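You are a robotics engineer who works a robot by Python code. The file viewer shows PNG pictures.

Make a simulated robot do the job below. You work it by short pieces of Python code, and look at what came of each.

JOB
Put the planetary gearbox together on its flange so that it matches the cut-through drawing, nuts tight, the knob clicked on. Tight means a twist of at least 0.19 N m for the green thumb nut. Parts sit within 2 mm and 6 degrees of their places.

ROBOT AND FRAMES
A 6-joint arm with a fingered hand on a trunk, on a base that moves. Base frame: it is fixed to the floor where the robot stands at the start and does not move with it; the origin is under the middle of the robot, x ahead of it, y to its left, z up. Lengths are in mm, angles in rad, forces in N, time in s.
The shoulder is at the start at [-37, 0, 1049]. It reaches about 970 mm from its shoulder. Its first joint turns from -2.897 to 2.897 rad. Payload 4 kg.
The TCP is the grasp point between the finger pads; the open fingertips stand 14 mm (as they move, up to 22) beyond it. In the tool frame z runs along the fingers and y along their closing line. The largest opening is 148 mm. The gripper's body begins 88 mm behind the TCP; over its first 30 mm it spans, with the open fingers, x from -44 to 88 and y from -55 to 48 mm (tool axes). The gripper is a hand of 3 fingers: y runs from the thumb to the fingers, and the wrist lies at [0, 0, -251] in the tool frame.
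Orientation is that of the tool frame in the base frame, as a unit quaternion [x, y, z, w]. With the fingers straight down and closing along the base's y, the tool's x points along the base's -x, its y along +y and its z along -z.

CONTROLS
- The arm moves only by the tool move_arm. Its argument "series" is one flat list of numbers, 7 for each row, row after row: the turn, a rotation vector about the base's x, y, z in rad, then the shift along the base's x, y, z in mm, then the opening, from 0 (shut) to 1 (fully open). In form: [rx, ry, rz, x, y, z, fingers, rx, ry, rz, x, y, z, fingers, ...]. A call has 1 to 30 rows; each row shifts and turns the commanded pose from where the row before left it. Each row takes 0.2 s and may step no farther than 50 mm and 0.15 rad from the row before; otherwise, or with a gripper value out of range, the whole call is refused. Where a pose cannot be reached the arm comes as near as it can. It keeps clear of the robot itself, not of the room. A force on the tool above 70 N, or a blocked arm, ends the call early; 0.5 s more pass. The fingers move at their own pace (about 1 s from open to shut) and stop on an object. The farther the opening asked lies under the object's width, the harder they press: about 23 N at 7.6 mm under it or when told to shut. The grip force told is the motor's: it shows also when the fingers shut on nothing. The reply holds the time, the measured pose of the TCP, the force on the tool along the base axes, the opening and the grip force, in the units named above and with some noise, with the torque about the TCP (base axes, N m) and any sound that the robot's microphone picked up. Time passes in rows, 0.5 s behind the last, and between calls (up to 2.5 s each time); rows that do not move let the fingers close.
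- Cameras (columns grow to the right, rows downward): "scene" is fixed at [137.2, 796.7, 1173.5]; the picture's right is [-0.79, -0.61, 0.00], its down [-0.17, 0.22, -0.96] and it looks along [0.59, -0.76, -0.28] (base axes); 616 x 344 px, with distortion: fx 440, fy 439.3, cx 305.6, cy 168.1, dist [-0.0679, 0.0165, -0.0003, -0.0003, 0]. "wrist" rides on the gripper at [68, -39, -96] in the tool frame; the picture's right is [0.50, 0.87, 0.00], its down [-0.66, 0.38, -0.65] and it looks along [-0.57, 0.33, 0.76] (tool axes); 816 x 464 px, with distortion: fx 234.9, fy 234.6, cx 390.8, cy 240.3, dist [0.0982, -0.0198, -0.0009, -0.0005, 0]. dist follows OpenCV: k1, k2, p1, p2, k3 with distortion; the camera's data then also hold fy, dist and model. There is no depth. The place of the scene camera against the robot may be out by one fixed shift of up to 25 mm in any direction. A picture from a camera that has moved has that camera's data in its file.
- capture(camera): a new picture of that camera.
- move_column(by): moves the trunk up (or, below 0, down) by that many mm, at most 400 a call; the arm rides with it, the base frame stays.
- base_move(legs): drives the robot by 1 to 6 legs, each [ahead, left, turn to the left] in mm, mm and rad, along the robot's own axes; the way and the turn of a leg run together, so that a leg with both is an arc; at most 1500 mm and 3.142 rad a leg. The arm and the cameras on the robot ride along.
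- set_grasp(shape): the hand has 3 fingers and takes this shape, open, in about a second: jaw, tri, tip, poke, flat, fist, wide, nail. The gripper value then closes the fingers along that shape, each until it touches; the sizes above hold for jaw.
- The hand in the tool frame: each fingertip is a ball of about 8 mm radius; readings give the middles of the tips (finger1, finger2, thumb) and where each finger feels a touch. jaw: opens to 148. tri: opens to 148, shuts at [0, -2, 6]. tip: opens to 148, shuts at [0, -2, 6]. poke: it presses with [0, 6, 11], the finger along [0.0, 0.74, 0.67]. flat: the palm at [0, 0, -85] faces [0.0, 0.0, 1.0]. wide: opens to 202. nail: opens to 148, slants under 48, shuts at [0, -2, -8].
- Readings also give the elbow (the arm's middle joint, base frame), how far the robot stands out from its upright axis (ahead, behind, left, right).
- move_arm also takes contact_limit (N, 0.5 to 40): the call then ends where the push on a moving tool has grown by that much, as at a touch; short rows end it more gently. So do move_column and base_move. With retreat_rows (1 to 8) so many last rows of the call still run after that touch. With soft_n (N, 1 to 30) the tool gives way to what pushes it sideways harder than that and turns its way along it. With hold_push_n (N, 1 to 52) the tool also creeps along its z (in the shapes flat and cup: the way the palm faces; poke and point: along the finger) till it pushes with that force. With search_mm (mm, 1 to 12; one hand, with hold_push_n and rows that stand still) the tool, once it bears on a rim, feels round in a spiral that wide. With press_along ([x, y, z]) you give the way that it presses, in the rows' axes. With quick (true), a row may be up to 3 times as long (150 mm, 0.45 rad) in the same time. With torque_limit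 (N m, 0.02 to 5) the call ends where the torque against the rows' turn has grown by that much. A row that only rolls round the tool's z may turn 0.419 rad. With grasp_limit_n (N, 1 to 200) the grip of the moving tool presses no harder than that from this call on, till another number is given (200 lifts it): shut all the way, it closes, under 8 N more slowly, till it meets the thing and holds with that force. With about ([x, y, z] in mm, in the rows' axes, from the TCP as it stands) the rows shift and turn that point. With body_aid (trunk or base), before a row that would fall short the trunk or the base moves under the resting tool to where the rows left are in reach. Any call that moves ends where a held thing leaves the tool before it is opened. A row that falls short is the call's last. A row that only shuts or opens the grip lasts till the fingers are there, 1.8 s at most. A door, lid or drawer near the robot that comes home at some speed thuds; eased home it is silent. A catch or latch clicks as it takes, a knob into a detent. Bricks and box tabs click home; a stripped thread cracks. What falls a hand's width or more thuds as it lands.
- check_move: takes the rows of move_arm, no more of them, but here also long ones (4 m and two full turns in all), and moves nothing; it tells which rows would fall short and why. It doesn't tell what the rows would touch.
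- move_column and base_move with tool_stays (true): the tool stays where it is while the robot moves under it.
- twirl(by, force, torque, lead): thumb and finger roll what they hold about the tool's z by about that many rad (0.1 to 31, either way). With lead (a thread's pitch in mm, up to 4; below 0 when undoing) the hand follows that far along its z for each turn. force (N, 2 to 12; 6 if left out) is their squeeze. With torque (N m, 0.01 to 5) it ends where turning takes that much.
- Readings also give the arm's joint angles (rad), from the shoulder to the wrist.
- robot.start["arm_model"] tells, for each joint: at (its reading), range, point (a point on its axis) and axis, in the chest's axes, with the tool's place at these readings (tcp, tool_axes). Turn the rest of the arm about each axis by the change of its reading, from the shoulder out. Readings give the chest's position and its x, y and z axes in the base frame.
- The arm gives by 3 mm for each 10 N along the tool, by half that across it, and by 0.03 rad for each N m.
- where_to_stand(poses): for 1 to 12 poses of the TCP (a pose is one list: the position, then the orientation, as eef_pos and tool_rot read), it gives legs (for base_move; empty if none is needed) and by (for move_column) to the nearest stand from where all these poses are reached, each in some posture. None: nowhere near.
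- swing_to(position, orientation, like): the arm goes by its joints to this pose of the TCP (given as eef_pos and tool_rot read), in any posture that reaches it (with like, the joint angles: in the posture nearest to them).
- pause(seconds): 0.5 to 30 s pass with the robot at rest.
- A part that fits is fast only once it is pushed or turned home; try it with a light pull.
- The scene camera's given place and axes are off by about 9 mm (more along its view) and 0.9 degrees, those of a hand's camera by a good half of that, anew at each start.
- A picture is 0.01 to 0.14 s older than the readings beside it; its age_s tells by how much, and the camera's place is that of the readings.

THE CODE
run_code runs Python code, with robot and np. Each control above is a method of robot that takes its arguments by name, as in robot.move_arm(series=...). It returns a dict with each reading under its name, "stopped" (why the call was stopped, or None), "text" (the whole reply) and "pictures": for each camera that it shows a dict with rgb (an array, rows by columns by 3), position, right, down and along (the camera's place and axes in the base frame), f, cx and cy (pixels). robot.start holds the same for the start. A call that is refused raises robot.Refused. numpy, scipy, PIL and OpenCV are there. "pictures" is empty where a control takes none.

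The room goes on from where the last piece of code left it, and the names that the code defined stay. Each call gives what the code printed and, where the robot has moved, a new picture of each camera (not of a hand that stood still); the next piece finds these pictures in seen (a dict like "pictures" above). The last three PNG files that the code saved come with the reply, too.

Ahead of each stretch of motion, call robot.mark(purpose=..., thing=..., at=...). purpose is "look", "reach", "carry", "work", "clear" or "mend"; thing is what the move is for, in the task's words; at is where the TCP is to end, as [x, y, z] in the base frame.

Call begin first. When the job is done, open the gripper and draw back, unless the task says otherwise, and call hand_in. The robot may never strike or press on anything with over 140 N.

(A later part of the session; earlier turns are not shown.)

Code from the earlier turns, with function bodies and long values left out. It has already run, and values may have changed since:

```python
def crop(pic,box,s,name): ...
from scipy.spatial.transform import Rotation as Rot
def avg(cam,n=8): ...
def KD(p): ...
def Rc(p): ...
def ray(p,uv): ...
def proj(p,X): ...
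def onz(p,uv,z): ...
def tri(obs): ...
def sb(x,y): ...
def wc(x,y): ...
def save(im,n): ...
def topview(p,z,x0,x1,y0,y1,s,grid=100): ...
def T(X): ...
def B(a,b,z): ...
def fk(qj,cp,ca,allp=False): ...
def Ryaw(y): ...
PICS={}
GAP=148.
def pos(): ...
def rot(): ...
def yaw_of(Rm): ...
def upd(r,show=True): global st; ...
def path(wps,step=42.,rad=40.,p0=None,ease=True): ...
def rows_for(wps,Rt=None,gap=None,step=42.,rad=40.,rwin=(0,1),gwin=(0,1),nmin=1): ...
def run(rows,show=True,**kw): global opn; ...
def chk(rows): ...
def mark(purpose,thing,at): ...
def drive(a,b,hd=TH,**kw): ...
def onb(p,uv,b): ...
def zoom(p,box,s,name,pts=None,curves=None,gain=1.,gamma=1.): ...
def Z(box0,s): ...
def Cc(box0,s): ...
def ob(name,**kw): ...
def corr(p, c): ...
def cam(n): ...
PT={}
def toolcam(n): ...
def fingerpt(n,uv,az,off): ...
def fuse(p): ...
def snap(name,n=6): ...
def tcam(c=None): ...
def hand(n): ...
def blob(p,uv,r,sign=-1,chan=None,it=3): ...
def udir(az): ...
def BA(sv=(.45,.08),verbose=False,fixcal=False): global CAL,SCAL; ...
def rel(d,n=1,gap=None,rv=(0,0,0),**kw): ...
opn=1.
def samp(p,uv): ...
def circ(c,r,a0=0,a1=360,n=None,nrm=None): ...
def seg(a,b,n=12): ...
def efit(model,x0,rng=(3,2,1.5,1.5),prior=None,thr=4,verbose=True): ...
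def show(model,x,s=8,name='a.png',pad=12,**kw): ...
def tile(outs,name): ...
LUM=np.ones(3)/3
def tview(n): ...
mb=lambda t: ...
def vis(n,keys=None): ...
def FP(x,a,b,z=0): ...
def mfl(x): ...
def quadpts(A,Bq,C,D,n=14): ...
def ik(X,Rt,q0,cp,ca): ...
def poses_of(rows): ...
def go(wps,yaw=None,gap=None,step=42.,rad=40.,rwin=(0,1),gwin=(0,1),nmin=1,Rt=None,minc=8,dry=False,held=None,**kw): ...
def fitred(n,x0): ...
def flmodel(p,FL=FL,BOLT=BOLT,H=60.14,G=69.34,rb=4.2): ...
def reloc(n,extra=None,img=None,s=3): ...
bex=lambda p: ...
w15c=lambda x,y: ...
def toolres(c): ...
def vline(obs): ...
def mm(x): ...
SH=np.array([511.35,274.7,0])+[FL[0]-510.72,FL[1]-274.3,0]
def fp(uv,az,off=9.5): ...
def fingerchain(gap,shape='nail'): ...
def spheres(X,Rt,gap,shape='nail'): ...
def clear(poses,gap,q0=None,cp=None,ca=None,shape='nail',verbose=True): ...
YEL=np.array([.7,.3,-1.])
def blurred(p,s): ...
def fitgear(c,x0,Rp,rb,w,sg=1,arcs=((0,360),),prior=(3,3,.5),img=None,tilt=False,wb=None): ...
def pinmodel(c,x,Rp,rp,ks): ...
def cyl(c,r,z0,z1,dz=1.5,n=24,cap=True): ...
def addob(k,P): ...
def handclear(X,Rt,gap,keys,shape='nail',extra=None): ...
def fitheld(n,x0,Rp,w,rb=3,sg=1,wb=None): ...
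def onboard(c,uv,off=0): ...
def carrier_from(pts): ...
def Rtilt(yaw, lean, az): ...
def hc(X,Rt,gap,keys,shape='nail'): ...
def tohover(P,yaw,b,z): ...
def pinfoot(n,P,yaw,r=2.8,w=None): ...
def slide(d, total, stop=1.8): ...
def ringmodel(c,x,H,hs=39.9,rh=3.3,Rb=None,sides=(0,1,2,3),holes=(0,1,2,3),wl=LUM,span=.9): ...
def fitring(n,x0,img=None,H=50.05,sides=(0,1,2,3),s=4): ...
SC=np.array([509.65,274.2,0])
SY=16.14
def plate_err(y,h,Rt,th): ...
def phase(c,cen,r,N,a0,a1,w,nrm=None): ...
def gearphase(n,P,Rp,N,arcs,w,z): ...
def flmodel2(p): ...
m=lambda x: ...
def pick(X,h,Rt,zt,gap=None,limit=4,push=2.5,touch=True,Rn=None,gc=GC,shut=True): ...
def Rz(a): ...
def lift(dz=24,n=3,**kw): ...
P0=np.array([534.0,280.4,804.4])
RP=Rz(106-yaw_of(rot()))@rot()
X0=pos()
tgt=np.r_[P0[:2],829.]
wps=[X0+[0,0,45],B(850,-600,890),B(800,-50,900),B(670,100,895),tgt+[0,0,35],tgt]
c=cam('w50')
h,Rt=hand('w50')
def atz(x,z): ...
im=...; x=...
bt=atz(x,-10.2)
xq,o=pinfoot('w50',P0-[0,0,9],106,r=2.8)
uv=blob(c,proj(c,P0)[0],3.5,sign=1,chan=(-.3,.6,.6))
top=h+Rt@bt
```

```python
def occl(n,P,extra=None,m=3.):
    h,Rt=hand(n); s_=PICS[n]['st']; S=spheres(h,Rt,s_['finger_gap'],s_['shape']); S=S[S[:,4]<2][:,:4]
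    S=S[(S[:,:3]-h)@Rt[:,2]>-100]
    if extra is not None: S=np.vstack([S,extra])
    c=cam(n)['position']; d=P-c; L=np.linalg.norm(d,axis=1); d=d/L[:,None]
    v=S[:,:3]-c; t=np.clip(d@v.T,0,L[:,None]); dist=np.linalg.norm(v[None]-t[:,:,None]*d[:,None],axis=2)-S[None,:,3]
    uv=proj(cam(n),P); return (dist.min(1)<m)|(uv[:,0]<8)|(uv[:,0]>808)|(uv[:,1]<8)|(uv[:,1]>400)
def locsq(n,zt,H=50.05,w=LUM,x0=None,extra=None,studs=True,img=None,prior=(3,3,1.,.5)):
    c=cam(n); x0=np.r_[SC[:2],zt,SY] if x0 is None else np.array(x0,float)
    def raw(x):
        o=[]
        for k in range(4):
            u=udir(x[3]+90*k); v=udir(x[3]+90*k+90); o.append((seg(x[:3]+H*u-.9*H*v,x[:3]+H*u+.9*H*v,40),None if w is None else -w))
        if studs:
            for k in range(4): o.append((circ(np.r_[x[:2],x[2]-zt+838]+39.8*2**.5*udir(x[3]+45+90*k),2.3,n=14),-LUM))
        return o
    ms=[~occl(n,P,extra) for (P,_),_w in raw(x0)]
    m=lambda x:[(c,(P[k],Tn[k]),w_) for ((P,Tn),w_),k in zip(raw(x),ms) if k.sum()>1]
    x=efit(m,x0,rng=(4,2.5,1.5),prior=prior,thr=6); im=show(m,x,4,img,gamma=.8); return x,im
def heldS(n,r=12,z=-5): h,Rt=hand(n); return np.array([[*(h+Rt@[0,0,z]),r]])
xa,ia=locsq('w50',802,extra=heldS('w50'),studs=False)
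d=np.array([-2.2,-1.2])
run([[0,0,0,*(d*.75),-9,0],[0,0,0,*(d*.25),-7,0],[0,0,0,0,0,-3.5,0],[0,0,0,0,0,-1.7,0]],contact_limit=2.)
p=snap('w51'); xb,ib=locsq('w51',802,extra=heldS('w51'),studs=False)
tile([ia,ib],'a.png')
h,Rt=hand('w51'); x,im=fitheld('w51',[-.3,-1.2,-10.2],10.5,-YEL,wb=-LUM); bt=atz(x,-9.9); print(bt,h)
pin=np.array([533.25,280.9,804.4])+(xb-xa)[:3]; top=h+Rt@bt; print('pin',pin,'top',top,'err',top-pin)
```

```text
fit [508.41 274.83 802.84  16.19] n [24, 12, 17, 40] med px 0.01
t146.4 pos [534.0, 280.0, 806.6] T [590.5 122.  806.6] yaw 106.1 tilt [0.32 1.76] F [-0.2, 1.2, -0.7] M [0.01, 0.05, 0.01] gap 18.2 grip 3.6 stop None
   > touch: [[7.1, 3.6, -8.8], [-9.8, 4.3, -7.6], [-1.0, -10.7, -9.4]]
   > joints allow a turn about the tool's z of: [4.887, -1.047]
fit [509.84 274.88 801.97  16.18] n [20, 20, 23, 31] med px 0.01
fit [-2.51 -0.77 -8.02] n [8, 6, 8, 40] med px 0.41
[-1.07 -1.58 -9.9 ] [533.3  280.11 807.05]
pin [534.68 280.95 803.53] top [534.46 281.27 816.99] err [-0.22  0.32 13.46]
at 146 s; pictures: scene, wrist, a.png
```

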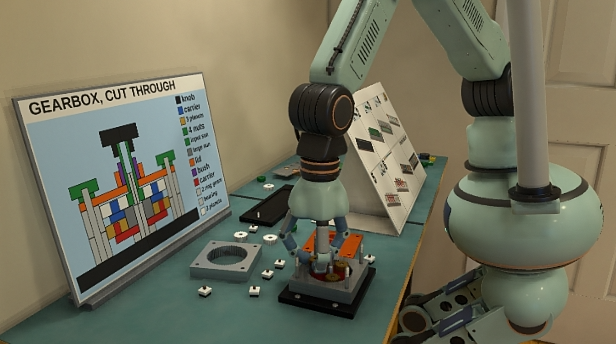

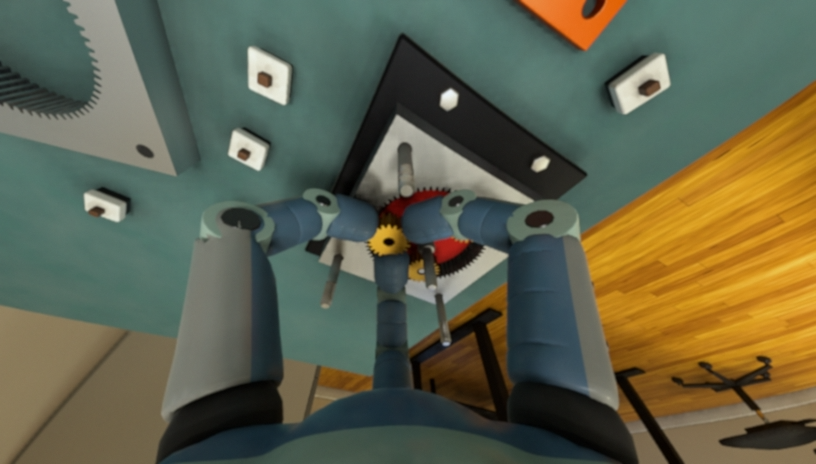

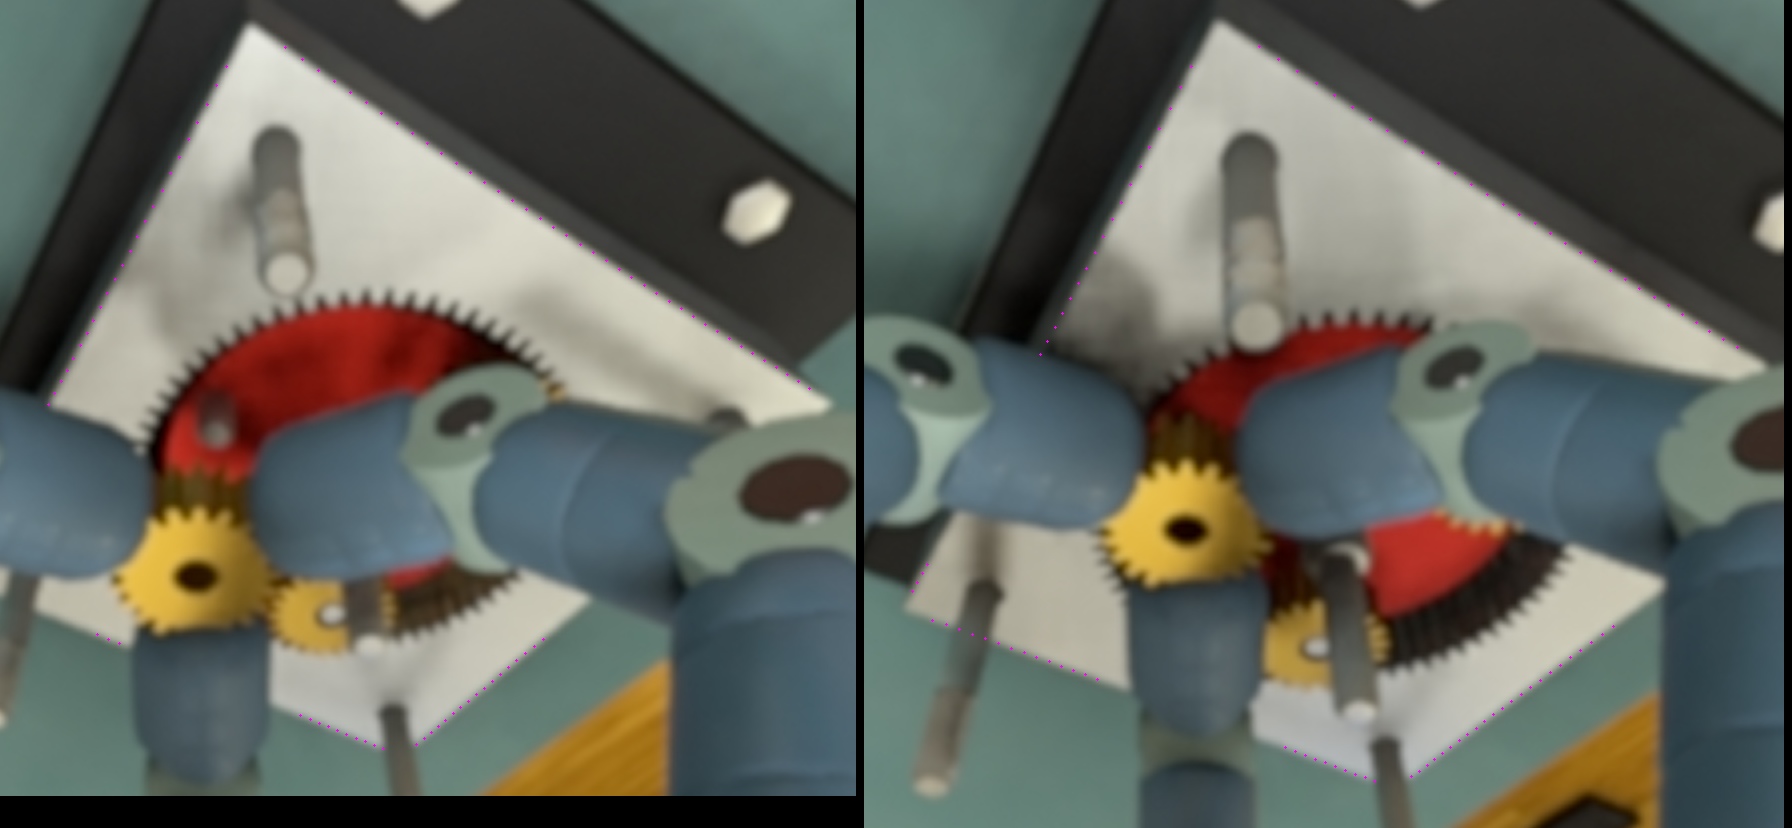

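```python
outs=[]
for n in ('w49','w50','w51'):
    t=tview(n); uv=blob(t,(389,241),7,sign=-1); d_=ray(t,uv)[0]; q=t['position']+d_*(-9.9-t['position'][2])/d_[2]; print(n,np.round(uv,2),q)
    outs.append(zoom(t,(360,210,420,270),10,None,gamma=.7,curves=[proj(t,circ(q,11.5)[0]),proj(t,circ(q+[0,0,10],11.5,-60,0)[0])]))
tile(outs,'a.png')
pin=np.array([533.66,280.5,805.2])+(xb-xa)[:3]; top=h+Rt@q; print(pin,top,top-pin)
```

```text
w49 [388.93 241.51] [-0.81 -1.3  -9.9 ]
w50 [389.31 241.14] [-0.49 -1.25 -9.9 ]
w51 [388.75 241.57] [-0.89 -1.36 -9.9 ]
[535.09 280.55 804.33] [534.3  281.03 816.99] [-0.79  0.48 12.66]
at 146 s; pictures: a.png
```

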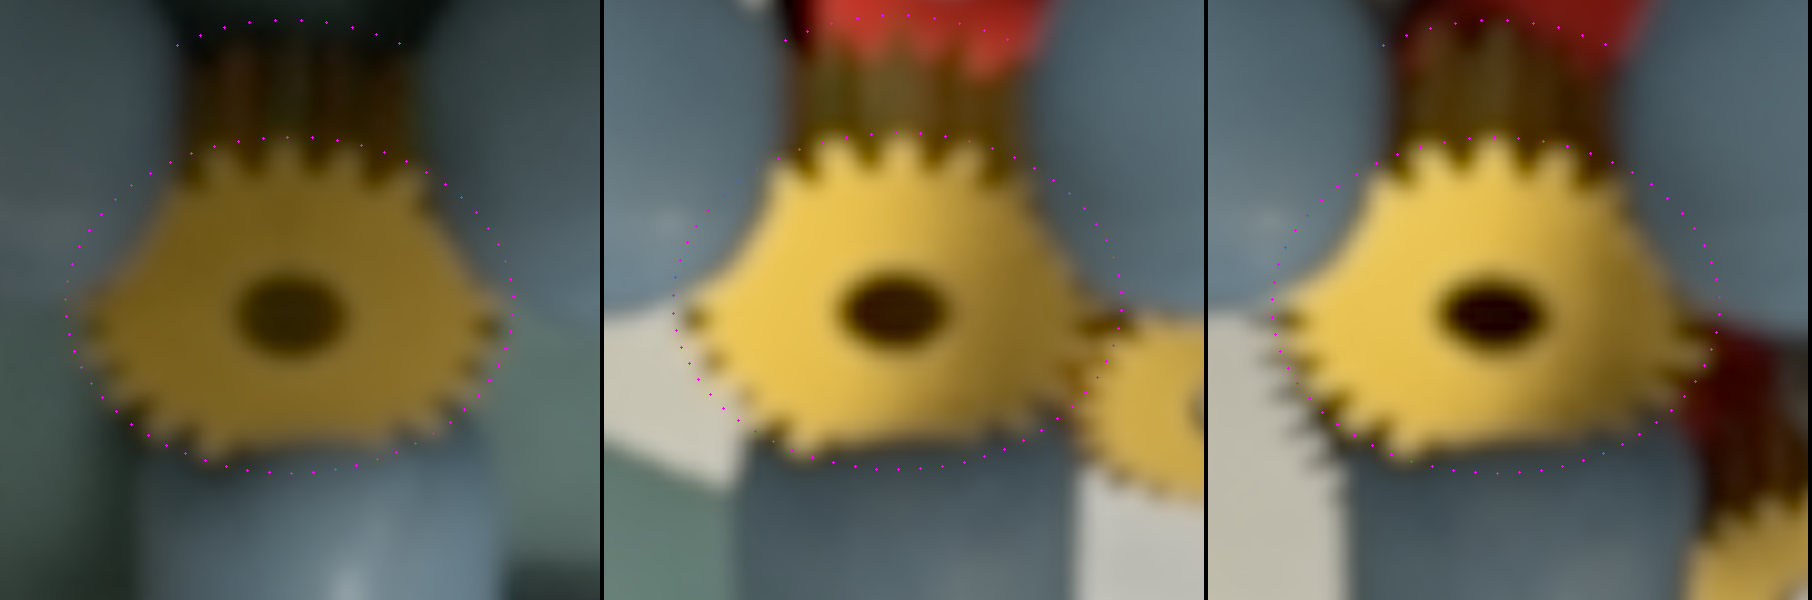

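```python
run([[0,0,0,.75,-.45,-1.2,0]]+[[0,0,0,0,0,-1.1,0]]*5,contact_limit=1.8)
p=snap('w52'); xb,ib=locsq('w52',802,extra=heldS('w52'),studs=False)
h,Rt=hand('w52'); t=tview('w52'); uv=blob(t,(389,241),7,sign=-1); d_=ray(t,uv)[0]; q=t['position']+d_*(-9.9-t['position'][2])/d_[2]
pin=np.array([533.66,280.5,805.2])+(xb-xa)[:3]; top=h+Rt@q; print(q,pin,top,top-pin,h[2]-xb[2])
zoom(p,(330,170,470,300),7,'a.png',gamma=.7);
```

```text
t148.2 pos [532.7, 279.5, 802.1] T [589.1 121.8 802.1] yaw 106.1 tilt [0.3  1.92] F [0.1, -0.6, 1.8] M [0.03, 0.03, -0.01] gap 18.7 grip 4.0 stop stopped in row 6: the force on the tool changed by as much as was asked; the commanded pose now lies on the row's line, as far along as the tool got
   > touch: [[6.7, 3.7, -8.9], [-9.7, 3.8, -9.4], [-0.8, -11.9, -8.5]]
   > joints allow a turn about the tool's z of: [4.887, -1.047]
   > stopped in row 6: the force on the tool changed by as much as was asked; the commanded pose now lies on the row's line, as far along as the tool got
fit [509.92 275.41 801.27  16.13] n [22, 20, 23, 27] med px 0.09
[-1.23 -1.26 -9.9 ] [535.17 281.08 803.64] [533.74 280.36 811.79] [-1.43 -0.72  8.15] 0.5646727110163283
at 148 s; pictures: scene, wrist, a.png
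```

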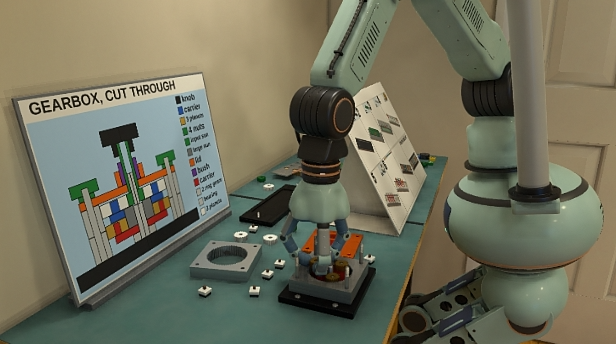

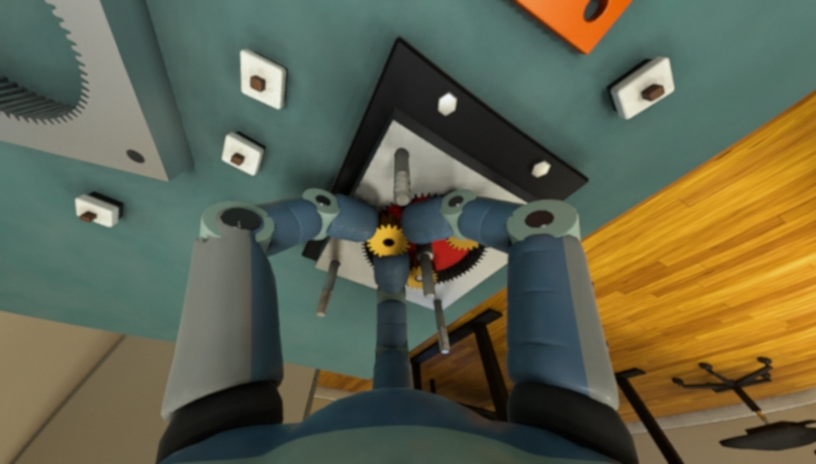

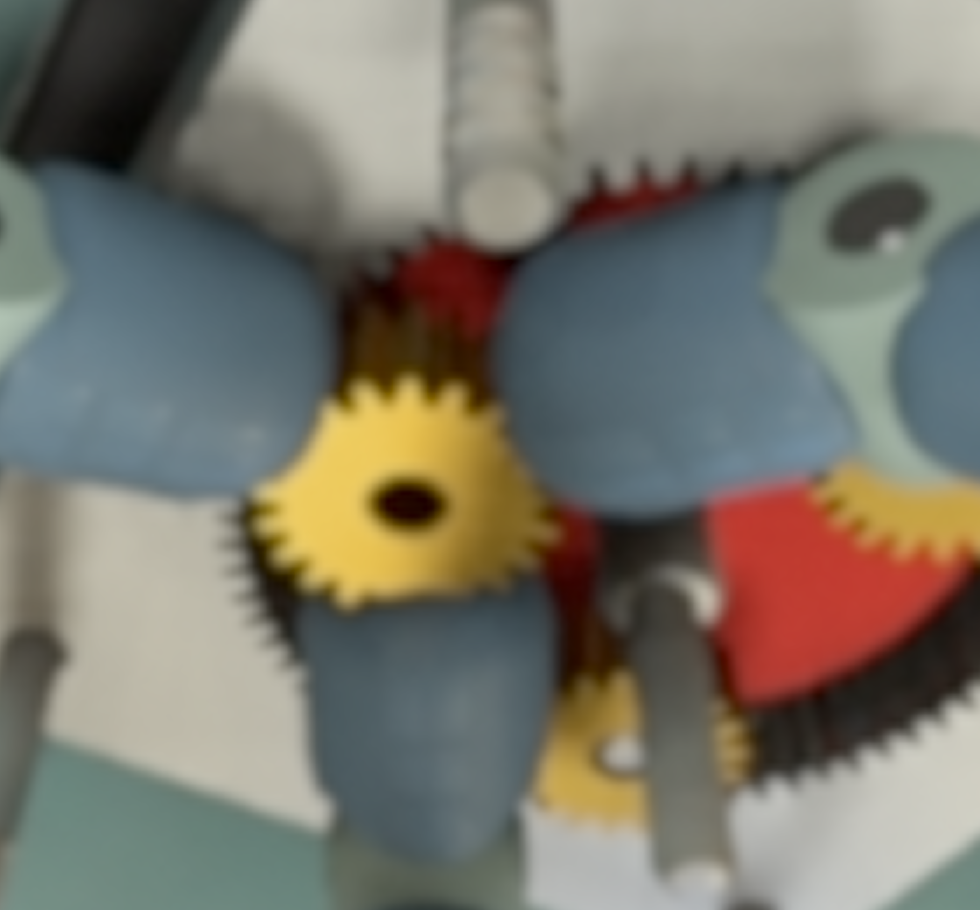

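```python
p=snap('w53'); xb,ib=locsq('w53',802,extra=heldS('w53'),studs=False,prior=(3,3,3,.5))
xs,ib2=locsq('w53',802,extra=heldS('w53'),studs=True,prior=(3,3,3,.5))
h,Rt=hand('w53'); t=tview('w53'); uv=blob(t,(389,241),7,sign=-1); d_=ray(t,uv)[0]; q=t['position']+d_*(-9.9-t['position'][2])/d_[2]
print(q,h-xb[:3],h+Rt@q-xb[:3])
for n in ('w50','w51','w52'):
    x_,_=locsq(n,802,extra=heldS(n),studs=False,prior=(3,3,3,.5)); print(n,hand(n)[0]-x_[:3])
o=zoom(t,(360,200,420,270),10,None,gamma=.6,curves=[proj(t,circ(q,11.5)[0]),proj(t,circ(q+[0,0,10],11.5,-60,0)[0])])
tile([ib2,o],'a.png');
```

```text
fit [509.92 275.4  801.27  16.13] n [22, 20, 23, 27] med px 0.09
fit [509.9  275.41 801.24  16.13] n [22, 20, 23, 27, 7, 6] med px 0.09
[-1.23 -1.26 -9.9 ] [23.01  3.75  0.57] [23.83  4.96 10.52]
fit [508.41 274.83 802.84  16.19] n [24, 12, 17, 40] med px 0.01
w50 [25.82  6.67 24.93]
fit [509.84 274.88 801.97  16.18] n [20, 20, 23, 31] med px 0.01
w51 [23.45  5.23  5.08]
fit [509.92 275.41 801.27  16.12] n [22, 20, 23, 27] med px 0.09
w52 [23.01  3.75  0.57]
at 148 s; pictures: a.png
```

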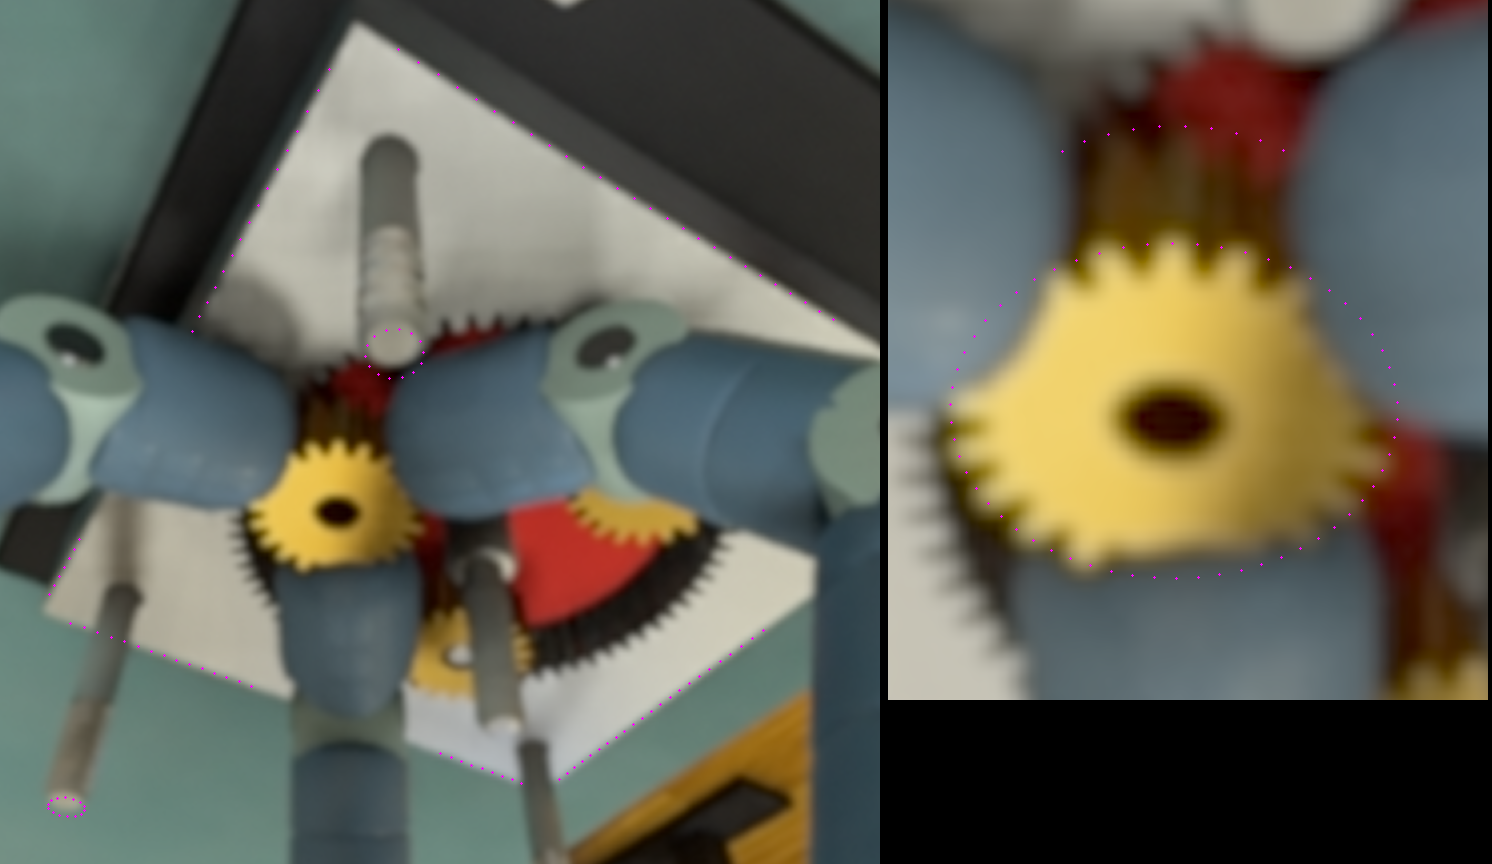

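```python
def meas(n,zt=802,r=12,zs=-5):
    p=snap(n); xb,ib=locsq(n,zt,extra=heldS(n,r,zs),studs=False,prior=(3,3,3,.5)); h,Rt=hand(n); return h-xb[:3],Rt,ib
def bore(n,uv0,z,r=7):
    t=tview(n); uv=blob(t,uv0,r,sign=-1); d_=ray(t,uv)[0]; return t['position']+d_*(z-t['position'][2])/d_[2]
run([[0,0,0,1.3,.7,.6,0],[0,0,0,0,0,-.5,0],[0,0,0,0,0,-.4,0]],contact_limit=3.)
e,Rt,ib=meas('w54'); q=bore('w54',(389,241),-9.9); print(e,q,e+Rt@q,'pin (25.25,5.67)')
o=zoom(tview('w54'),(360,200,420,270),10,None,gamma=.6); tile([ib,o],'a.png');
```

```text
t149.2 pos [533.9, 279.8, 802.6] T [590.3 121.8 802.6] yaw 106.1 tilt [0.32 1.76] F [-0.8, -0.7, 0.7] M [-0.01, 0.02, 0.0] gap 18.2 grip 4.3 stop None
   > touch: [[7.0, 4.0, -9.4], [-10.7, 2.9, -7.9], [-1.1, -10.9, -9.0]]
   > joints allow a turn about the tool's z of: [4.887, -1.047]
fit [509.19 274.62 801.67  16.15] n [21, 21, 22, 27] med px 0.00
[24.55  4.99  0.83] [-0.87 -1.39 -9.9 ] [25.59  5.9  10.77] pin (25.25,5.67)
at 149 s; pictures: scene, wrist, a.png
```

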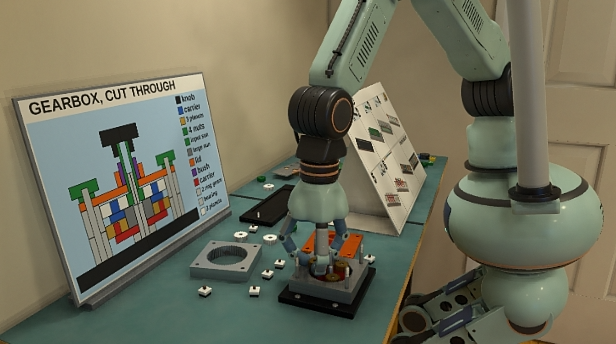

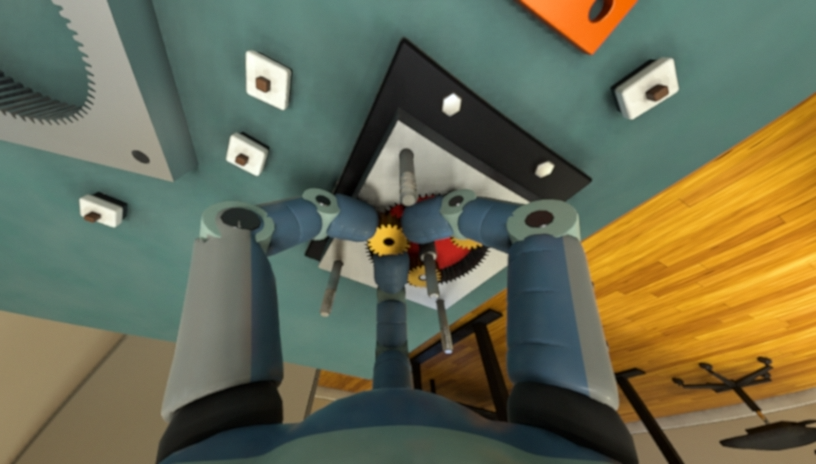

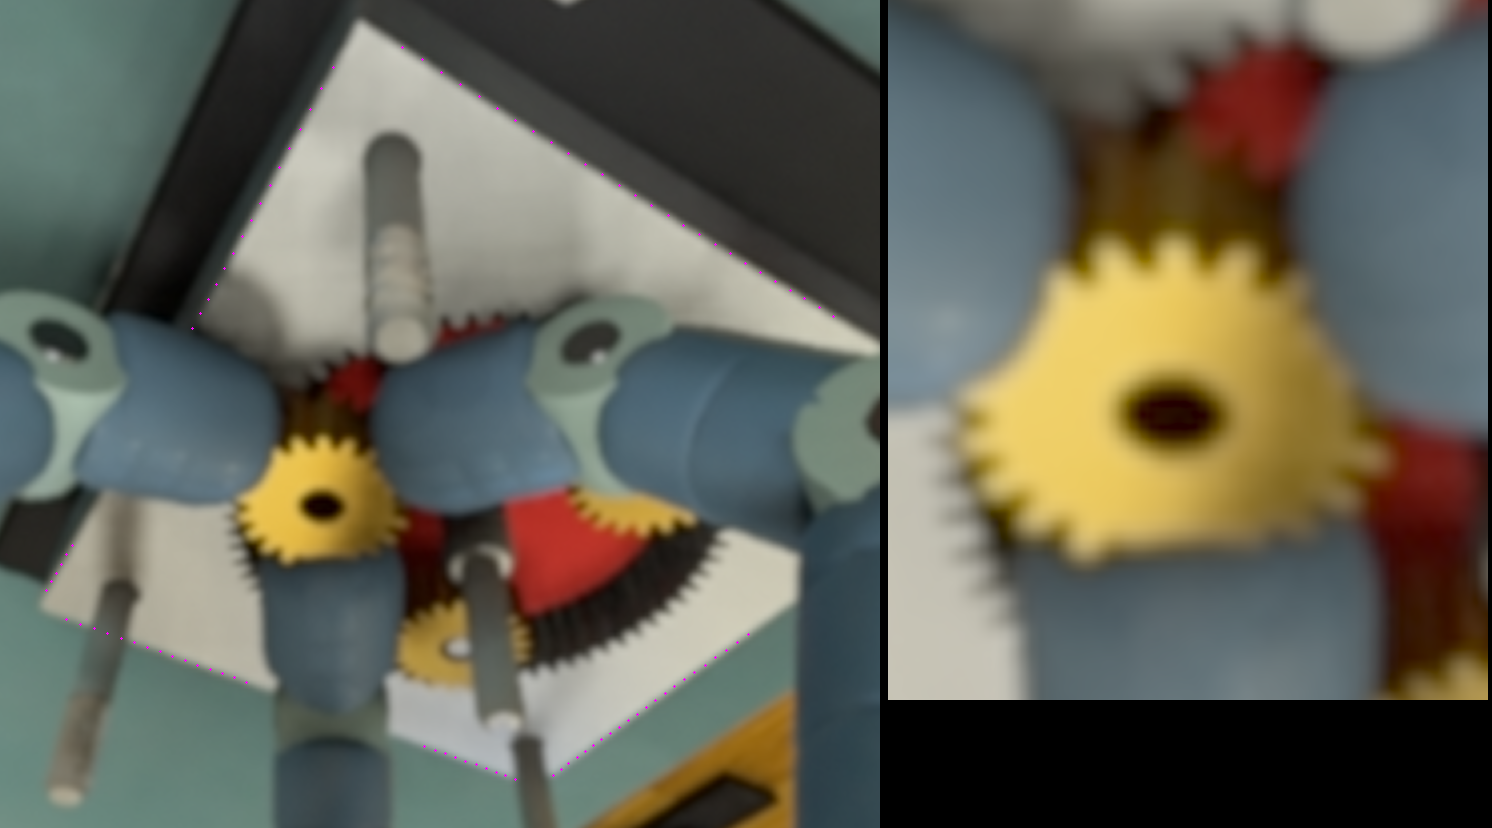

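```python
mark('clear','brass planet gear',pos())
run([[0,0,0,0,0,0,27/GAP]]*2)
e,Rt,ib=meas('w55'); print(e)
zoom(PICS['w55'],(340,170,500,300),7,'a.png',gamma=.7);
```

```text
t150.3 pos [533.9, 279.8, 802.6] T [590.3 121.8 802.6] yaw 106.1 tilt [0.32 1.76] F [-0.8, -0.7, -0.3] M [-0.03, 0.02, 0.02] gap 26.3 grip 0.1 stop None
   > mean force: [0.05, -0.02, 0.06]
   > joints allow a turn about the tool's z of: [4.887, -1.047]
fit [509.2  274.62 801.66  16.13] n [22, 21, 24, 23] med px 0.01
[24.55  4.93  0.9 ]
at 150 s; pictures: scene, wrist, a.png
```

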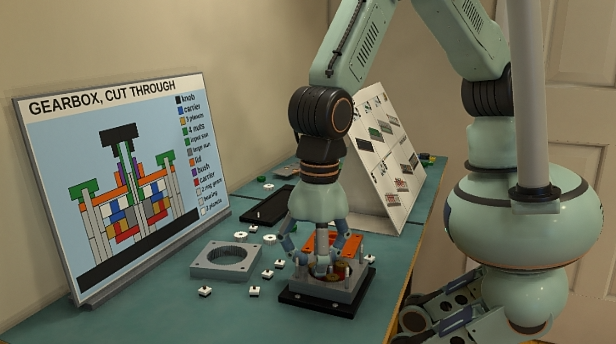

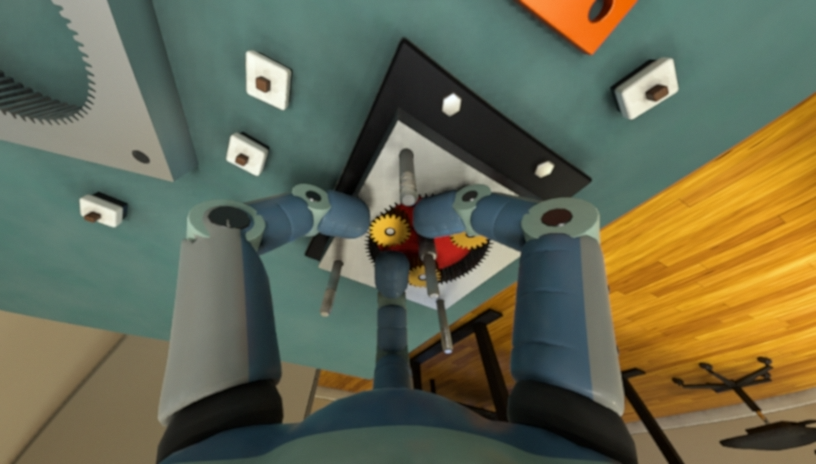

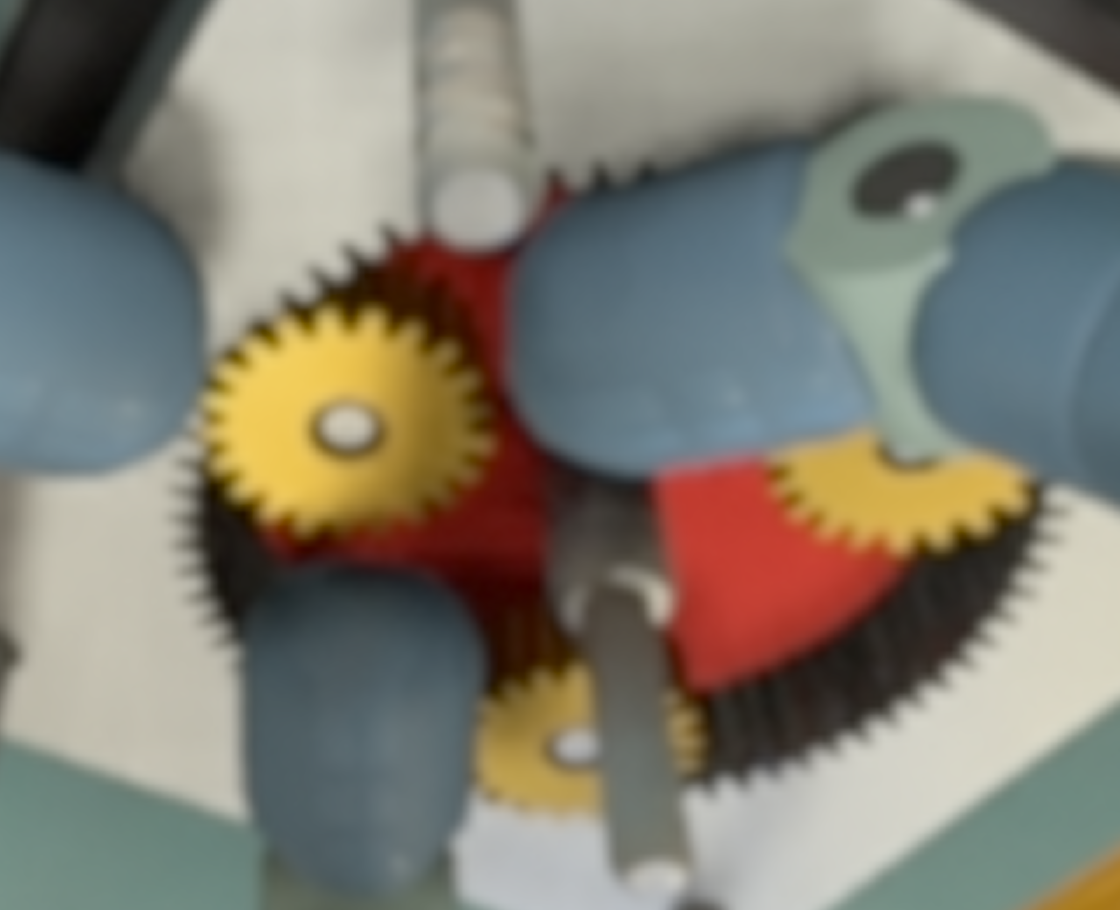

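```python
c=cam('w55'); off=np.array([509.2,274.62,801.66])-np.r_[SC[:2],802]
uv=blob(c,(389.7,231),3.5,sign=1,chan=(-.5,0,1)); print('pin top if z=804.4',onz(c,uv,804.4+off[2])[0]-off)
x,im=fitgear(c,np.r_[534.6,280.5,805.2],10.5,3.,YEL,arcs=((0,360),),prior=(3,3,3),wb=LUM); print(x-off); save(im,'a.png')
S_=PT['sunL']; X0=pos()
mark('reach','large sun',[S_[0],S_[1],772])
wps=[X0+[0,0,65],B(690,90,895),B(800,-50,900),B(800,-560,900),B(600,-715,860),np.r_[S_[:2],835],np.r_[S_[:2],803]]
go(wps,yaw=-44,gap=42,rwin=(.1,.8),gwin=(.3,.6),dry=True)
```

```text
pin top if z=804.4 [535.09 279.76 804.4 ]
fit [536.03 278.83 806.93] n [39, 40] med px 0.20
[536.48 278.41 807.27]
ik err 0.0 q [ 1.13  0.5   0.    2.08  0.34  0.51 -1.94] {'card': (32.1, 'cam', 22), 'studs': (19.3, 'finger', 0), 'shaft': (9.5, 'finger', 0)}
NOT RUN 31 rows 9.5 every row is in reach
at 150 s; pictures: scene, wrist, a.png
```

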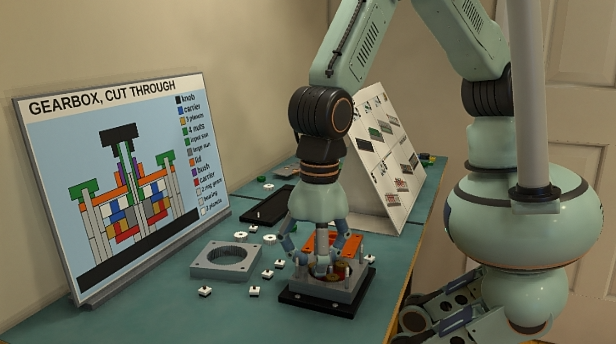

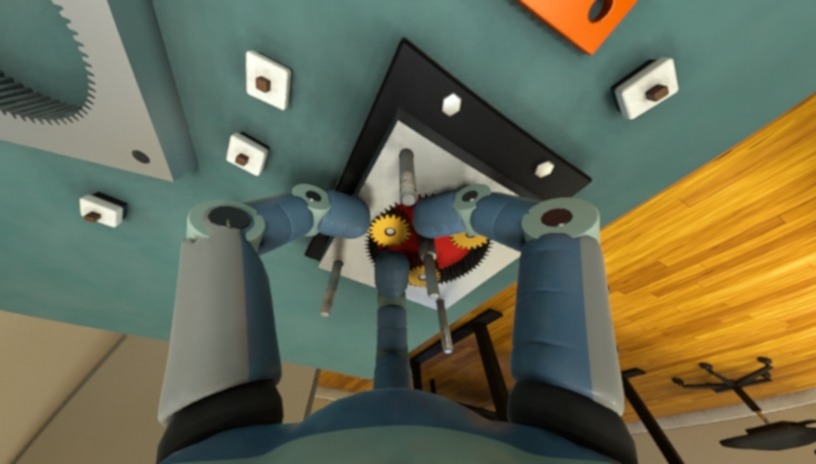

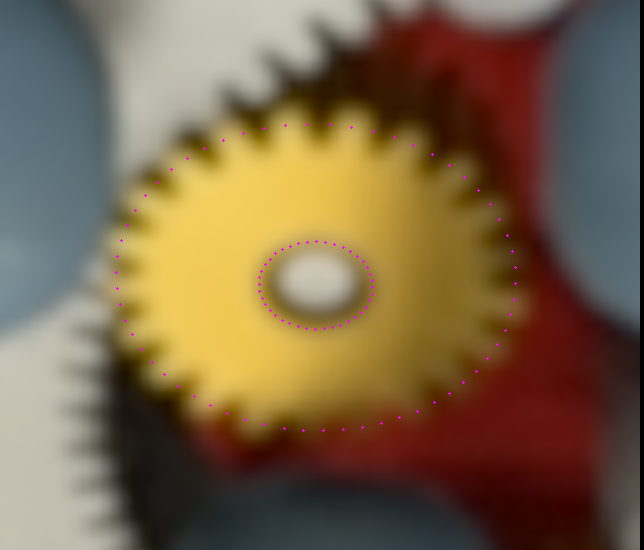

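```python
go(wps,yaw=-44,gap=42,rwin=(.1,.8),gwin=(.3,.6),step=46)
p=snap('w56'); c=cam('w56'); h,Rt=hand('w56')
zoom(c,(280,100,520,290),5,'a.png',gamma=.7,pts=vis('w56'));
```

```text
ik err 0.0 q [ 1.13  0.5   0.    2.08  0.34  0.51 -1.94] {'card': (33.1, 'cam', 20), 'studs': (19.3, 'finger', 0), 'shaft': (9.5, 'finger', 0)}
t156.5 pos [711.1, -551.4, 802.8] T [ 531.6 -726.   802.8] yaw -43.9 tilt [0. 0.] F [-0.4, 0.5, -0.6] M [0.02, 0.04, -0.02] gap 40.4 grip 0.1 stop None
   > joints allow a turn about the tool's z of: [4.887, -1.047]
at 157 s; pictures: scene, wrist, a.png
```

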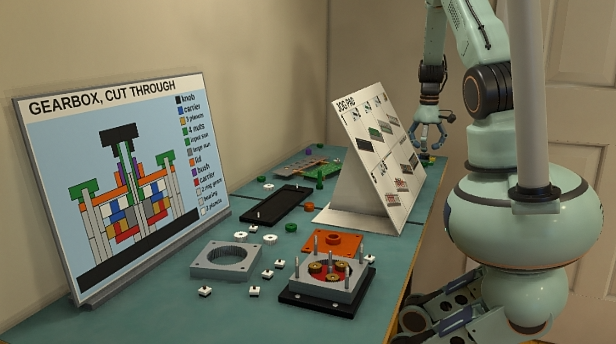

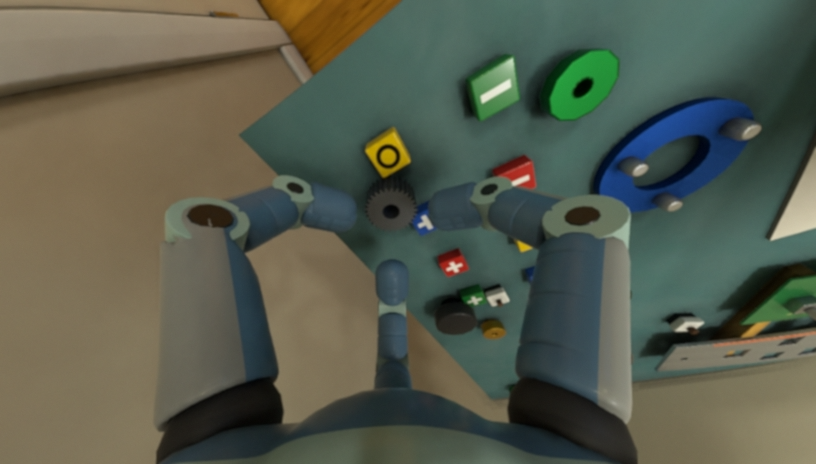

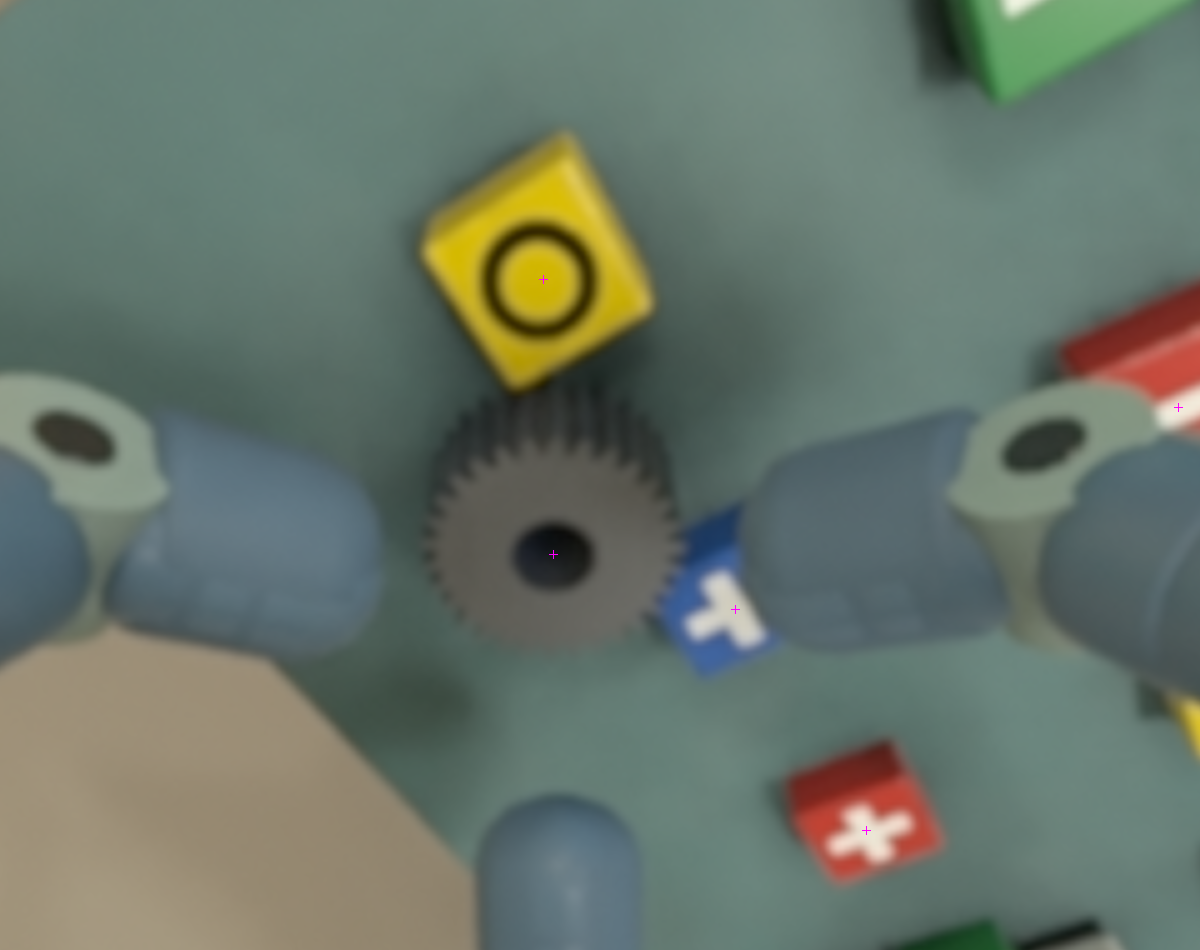

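```python
x,im=fitgear(c,PT['sunL'],15.,5.,-LUM*0+np.array([1,-1,0]),arcs=((0,360),),prior=(3,3,.3),wb=LUM)
m=lambda x:[(c,circ([x[0],x[1],785.],x[2],n=40),LUM)]
xb_=efit(m,[*PT['sunL'][:2],5.],rng=(2,1.5)); print(T([*xb_[:2],785]))
save(im,'a.png')
zc=lambda u,v:(280+u/5,100+v/5)
print('yel',T(onz(c,[zc(570,135),zc(655,303),zc(515,390),zc(422,245)],778.8)))
print('blu',T(onz(c,[zc(705,677),zc(660,600)],779.1)))
print(h, T(h))
zoom(c,(420,270,530,350),9,'b.png',gamma=.6);
```

```text
fit [ 711.3  -551.57  784.61] n [35, 40] med px 0.09
fit [ 711.04 -551.51    4.95] n [40] med px 0.01
[ 531.5 -726.1  785. ]
yel [[ 493.3 -702.   778.8]
 [ 512.3 -702.2  778.8]
 [ 513.2 -720.5  778.8]
 [ 494.7 -720.6  778.8]]
blu [[ 562.8 -719.9  779.1]
 [ 547.8 -719.4  779.1]]
[ 710.62 -550.9   803.3 ] [ 531.2 -725.4  803.3]
at 157 s; pictures: a.png, b.png
```

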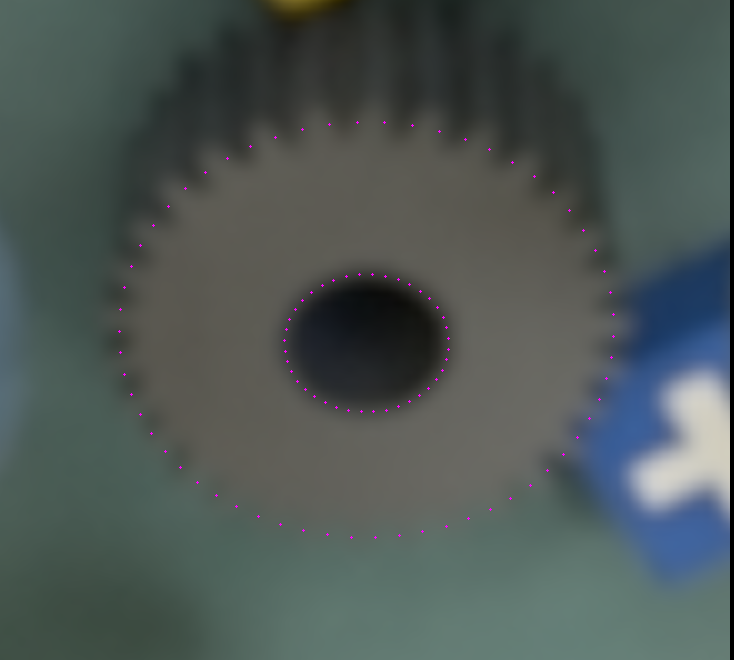

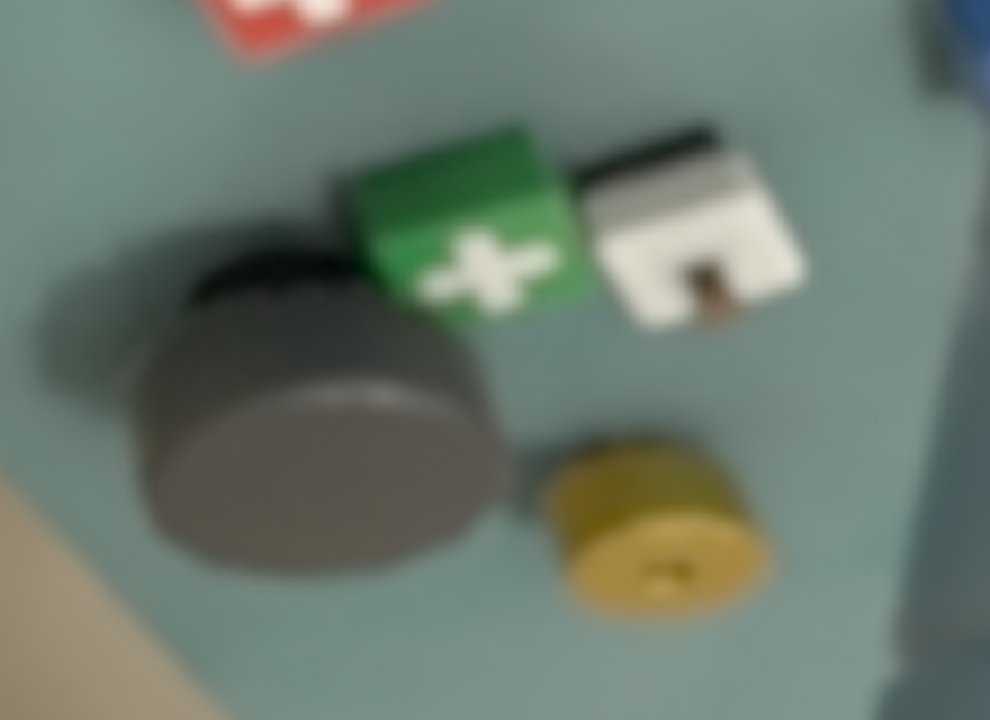

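```python
XS=np.array([711.1,-551.5,785.])
r=pick(XS,h,Rt,771.8,gap=41,limit=6,touch=False)
p=snap('w57'); t=tview('w57'); h,Rt=hand('w57')
q=bore('w57',(391,247),h[2]-785.,r=12); print(q,h)
zoom(t,(330,180,450,300),7,'a.png',gamma=.6,curves=[proj(t,circ(q,15)[0]),proj(t,circ(q,5)[0]),proj(t,circ(q+[0,0,15.7],15.8,-60,0)[0])]);
```

```text
correct [ 0.89 -0.17] down -31.50003010068815 turn [0. 0. 0.]
t158.3 pos [711.9, -551.5, 771.4] T [ 532.3 -726.4  771.4] yaw -43.9 tilt [0. 0.] F [0.2, -0.5, -1.0] M [0.0, 0.0, 0.02] gap 41.3 grip 0.0 stop None
   > joints allow a turn about the tool's z of: [4.887, -1.047]
t159.8 pos [711.9, -551.4, 771.5] T [ 532.3 -726.3  771.5] yaw -43.9 tilt [0. 0.] F [0.2, 0.5, 0.1] M [-0.02, -0.03, -0.02] gap 25.9 grip 4.8 stop None
   > mean force: [-0.06, 0.07, 0.26]
   > touch: [[14.0, 7.1, -7.9], [-10.2, 6.7, -9.0], [2.3, -16.0, -7.7]]
   > joints allow a turn about the tool's z of: [4.887, -1.047]
[[19.2, 12.2, -7.8], [-16.0, 8.9, -9.2], [-0.4, -22.1, -8.9]]
[  2.55  -1.91 -13.14] [ 712.41 -552.28  771.86]
at 160 s; pictures: scene, wrist, a.png
```

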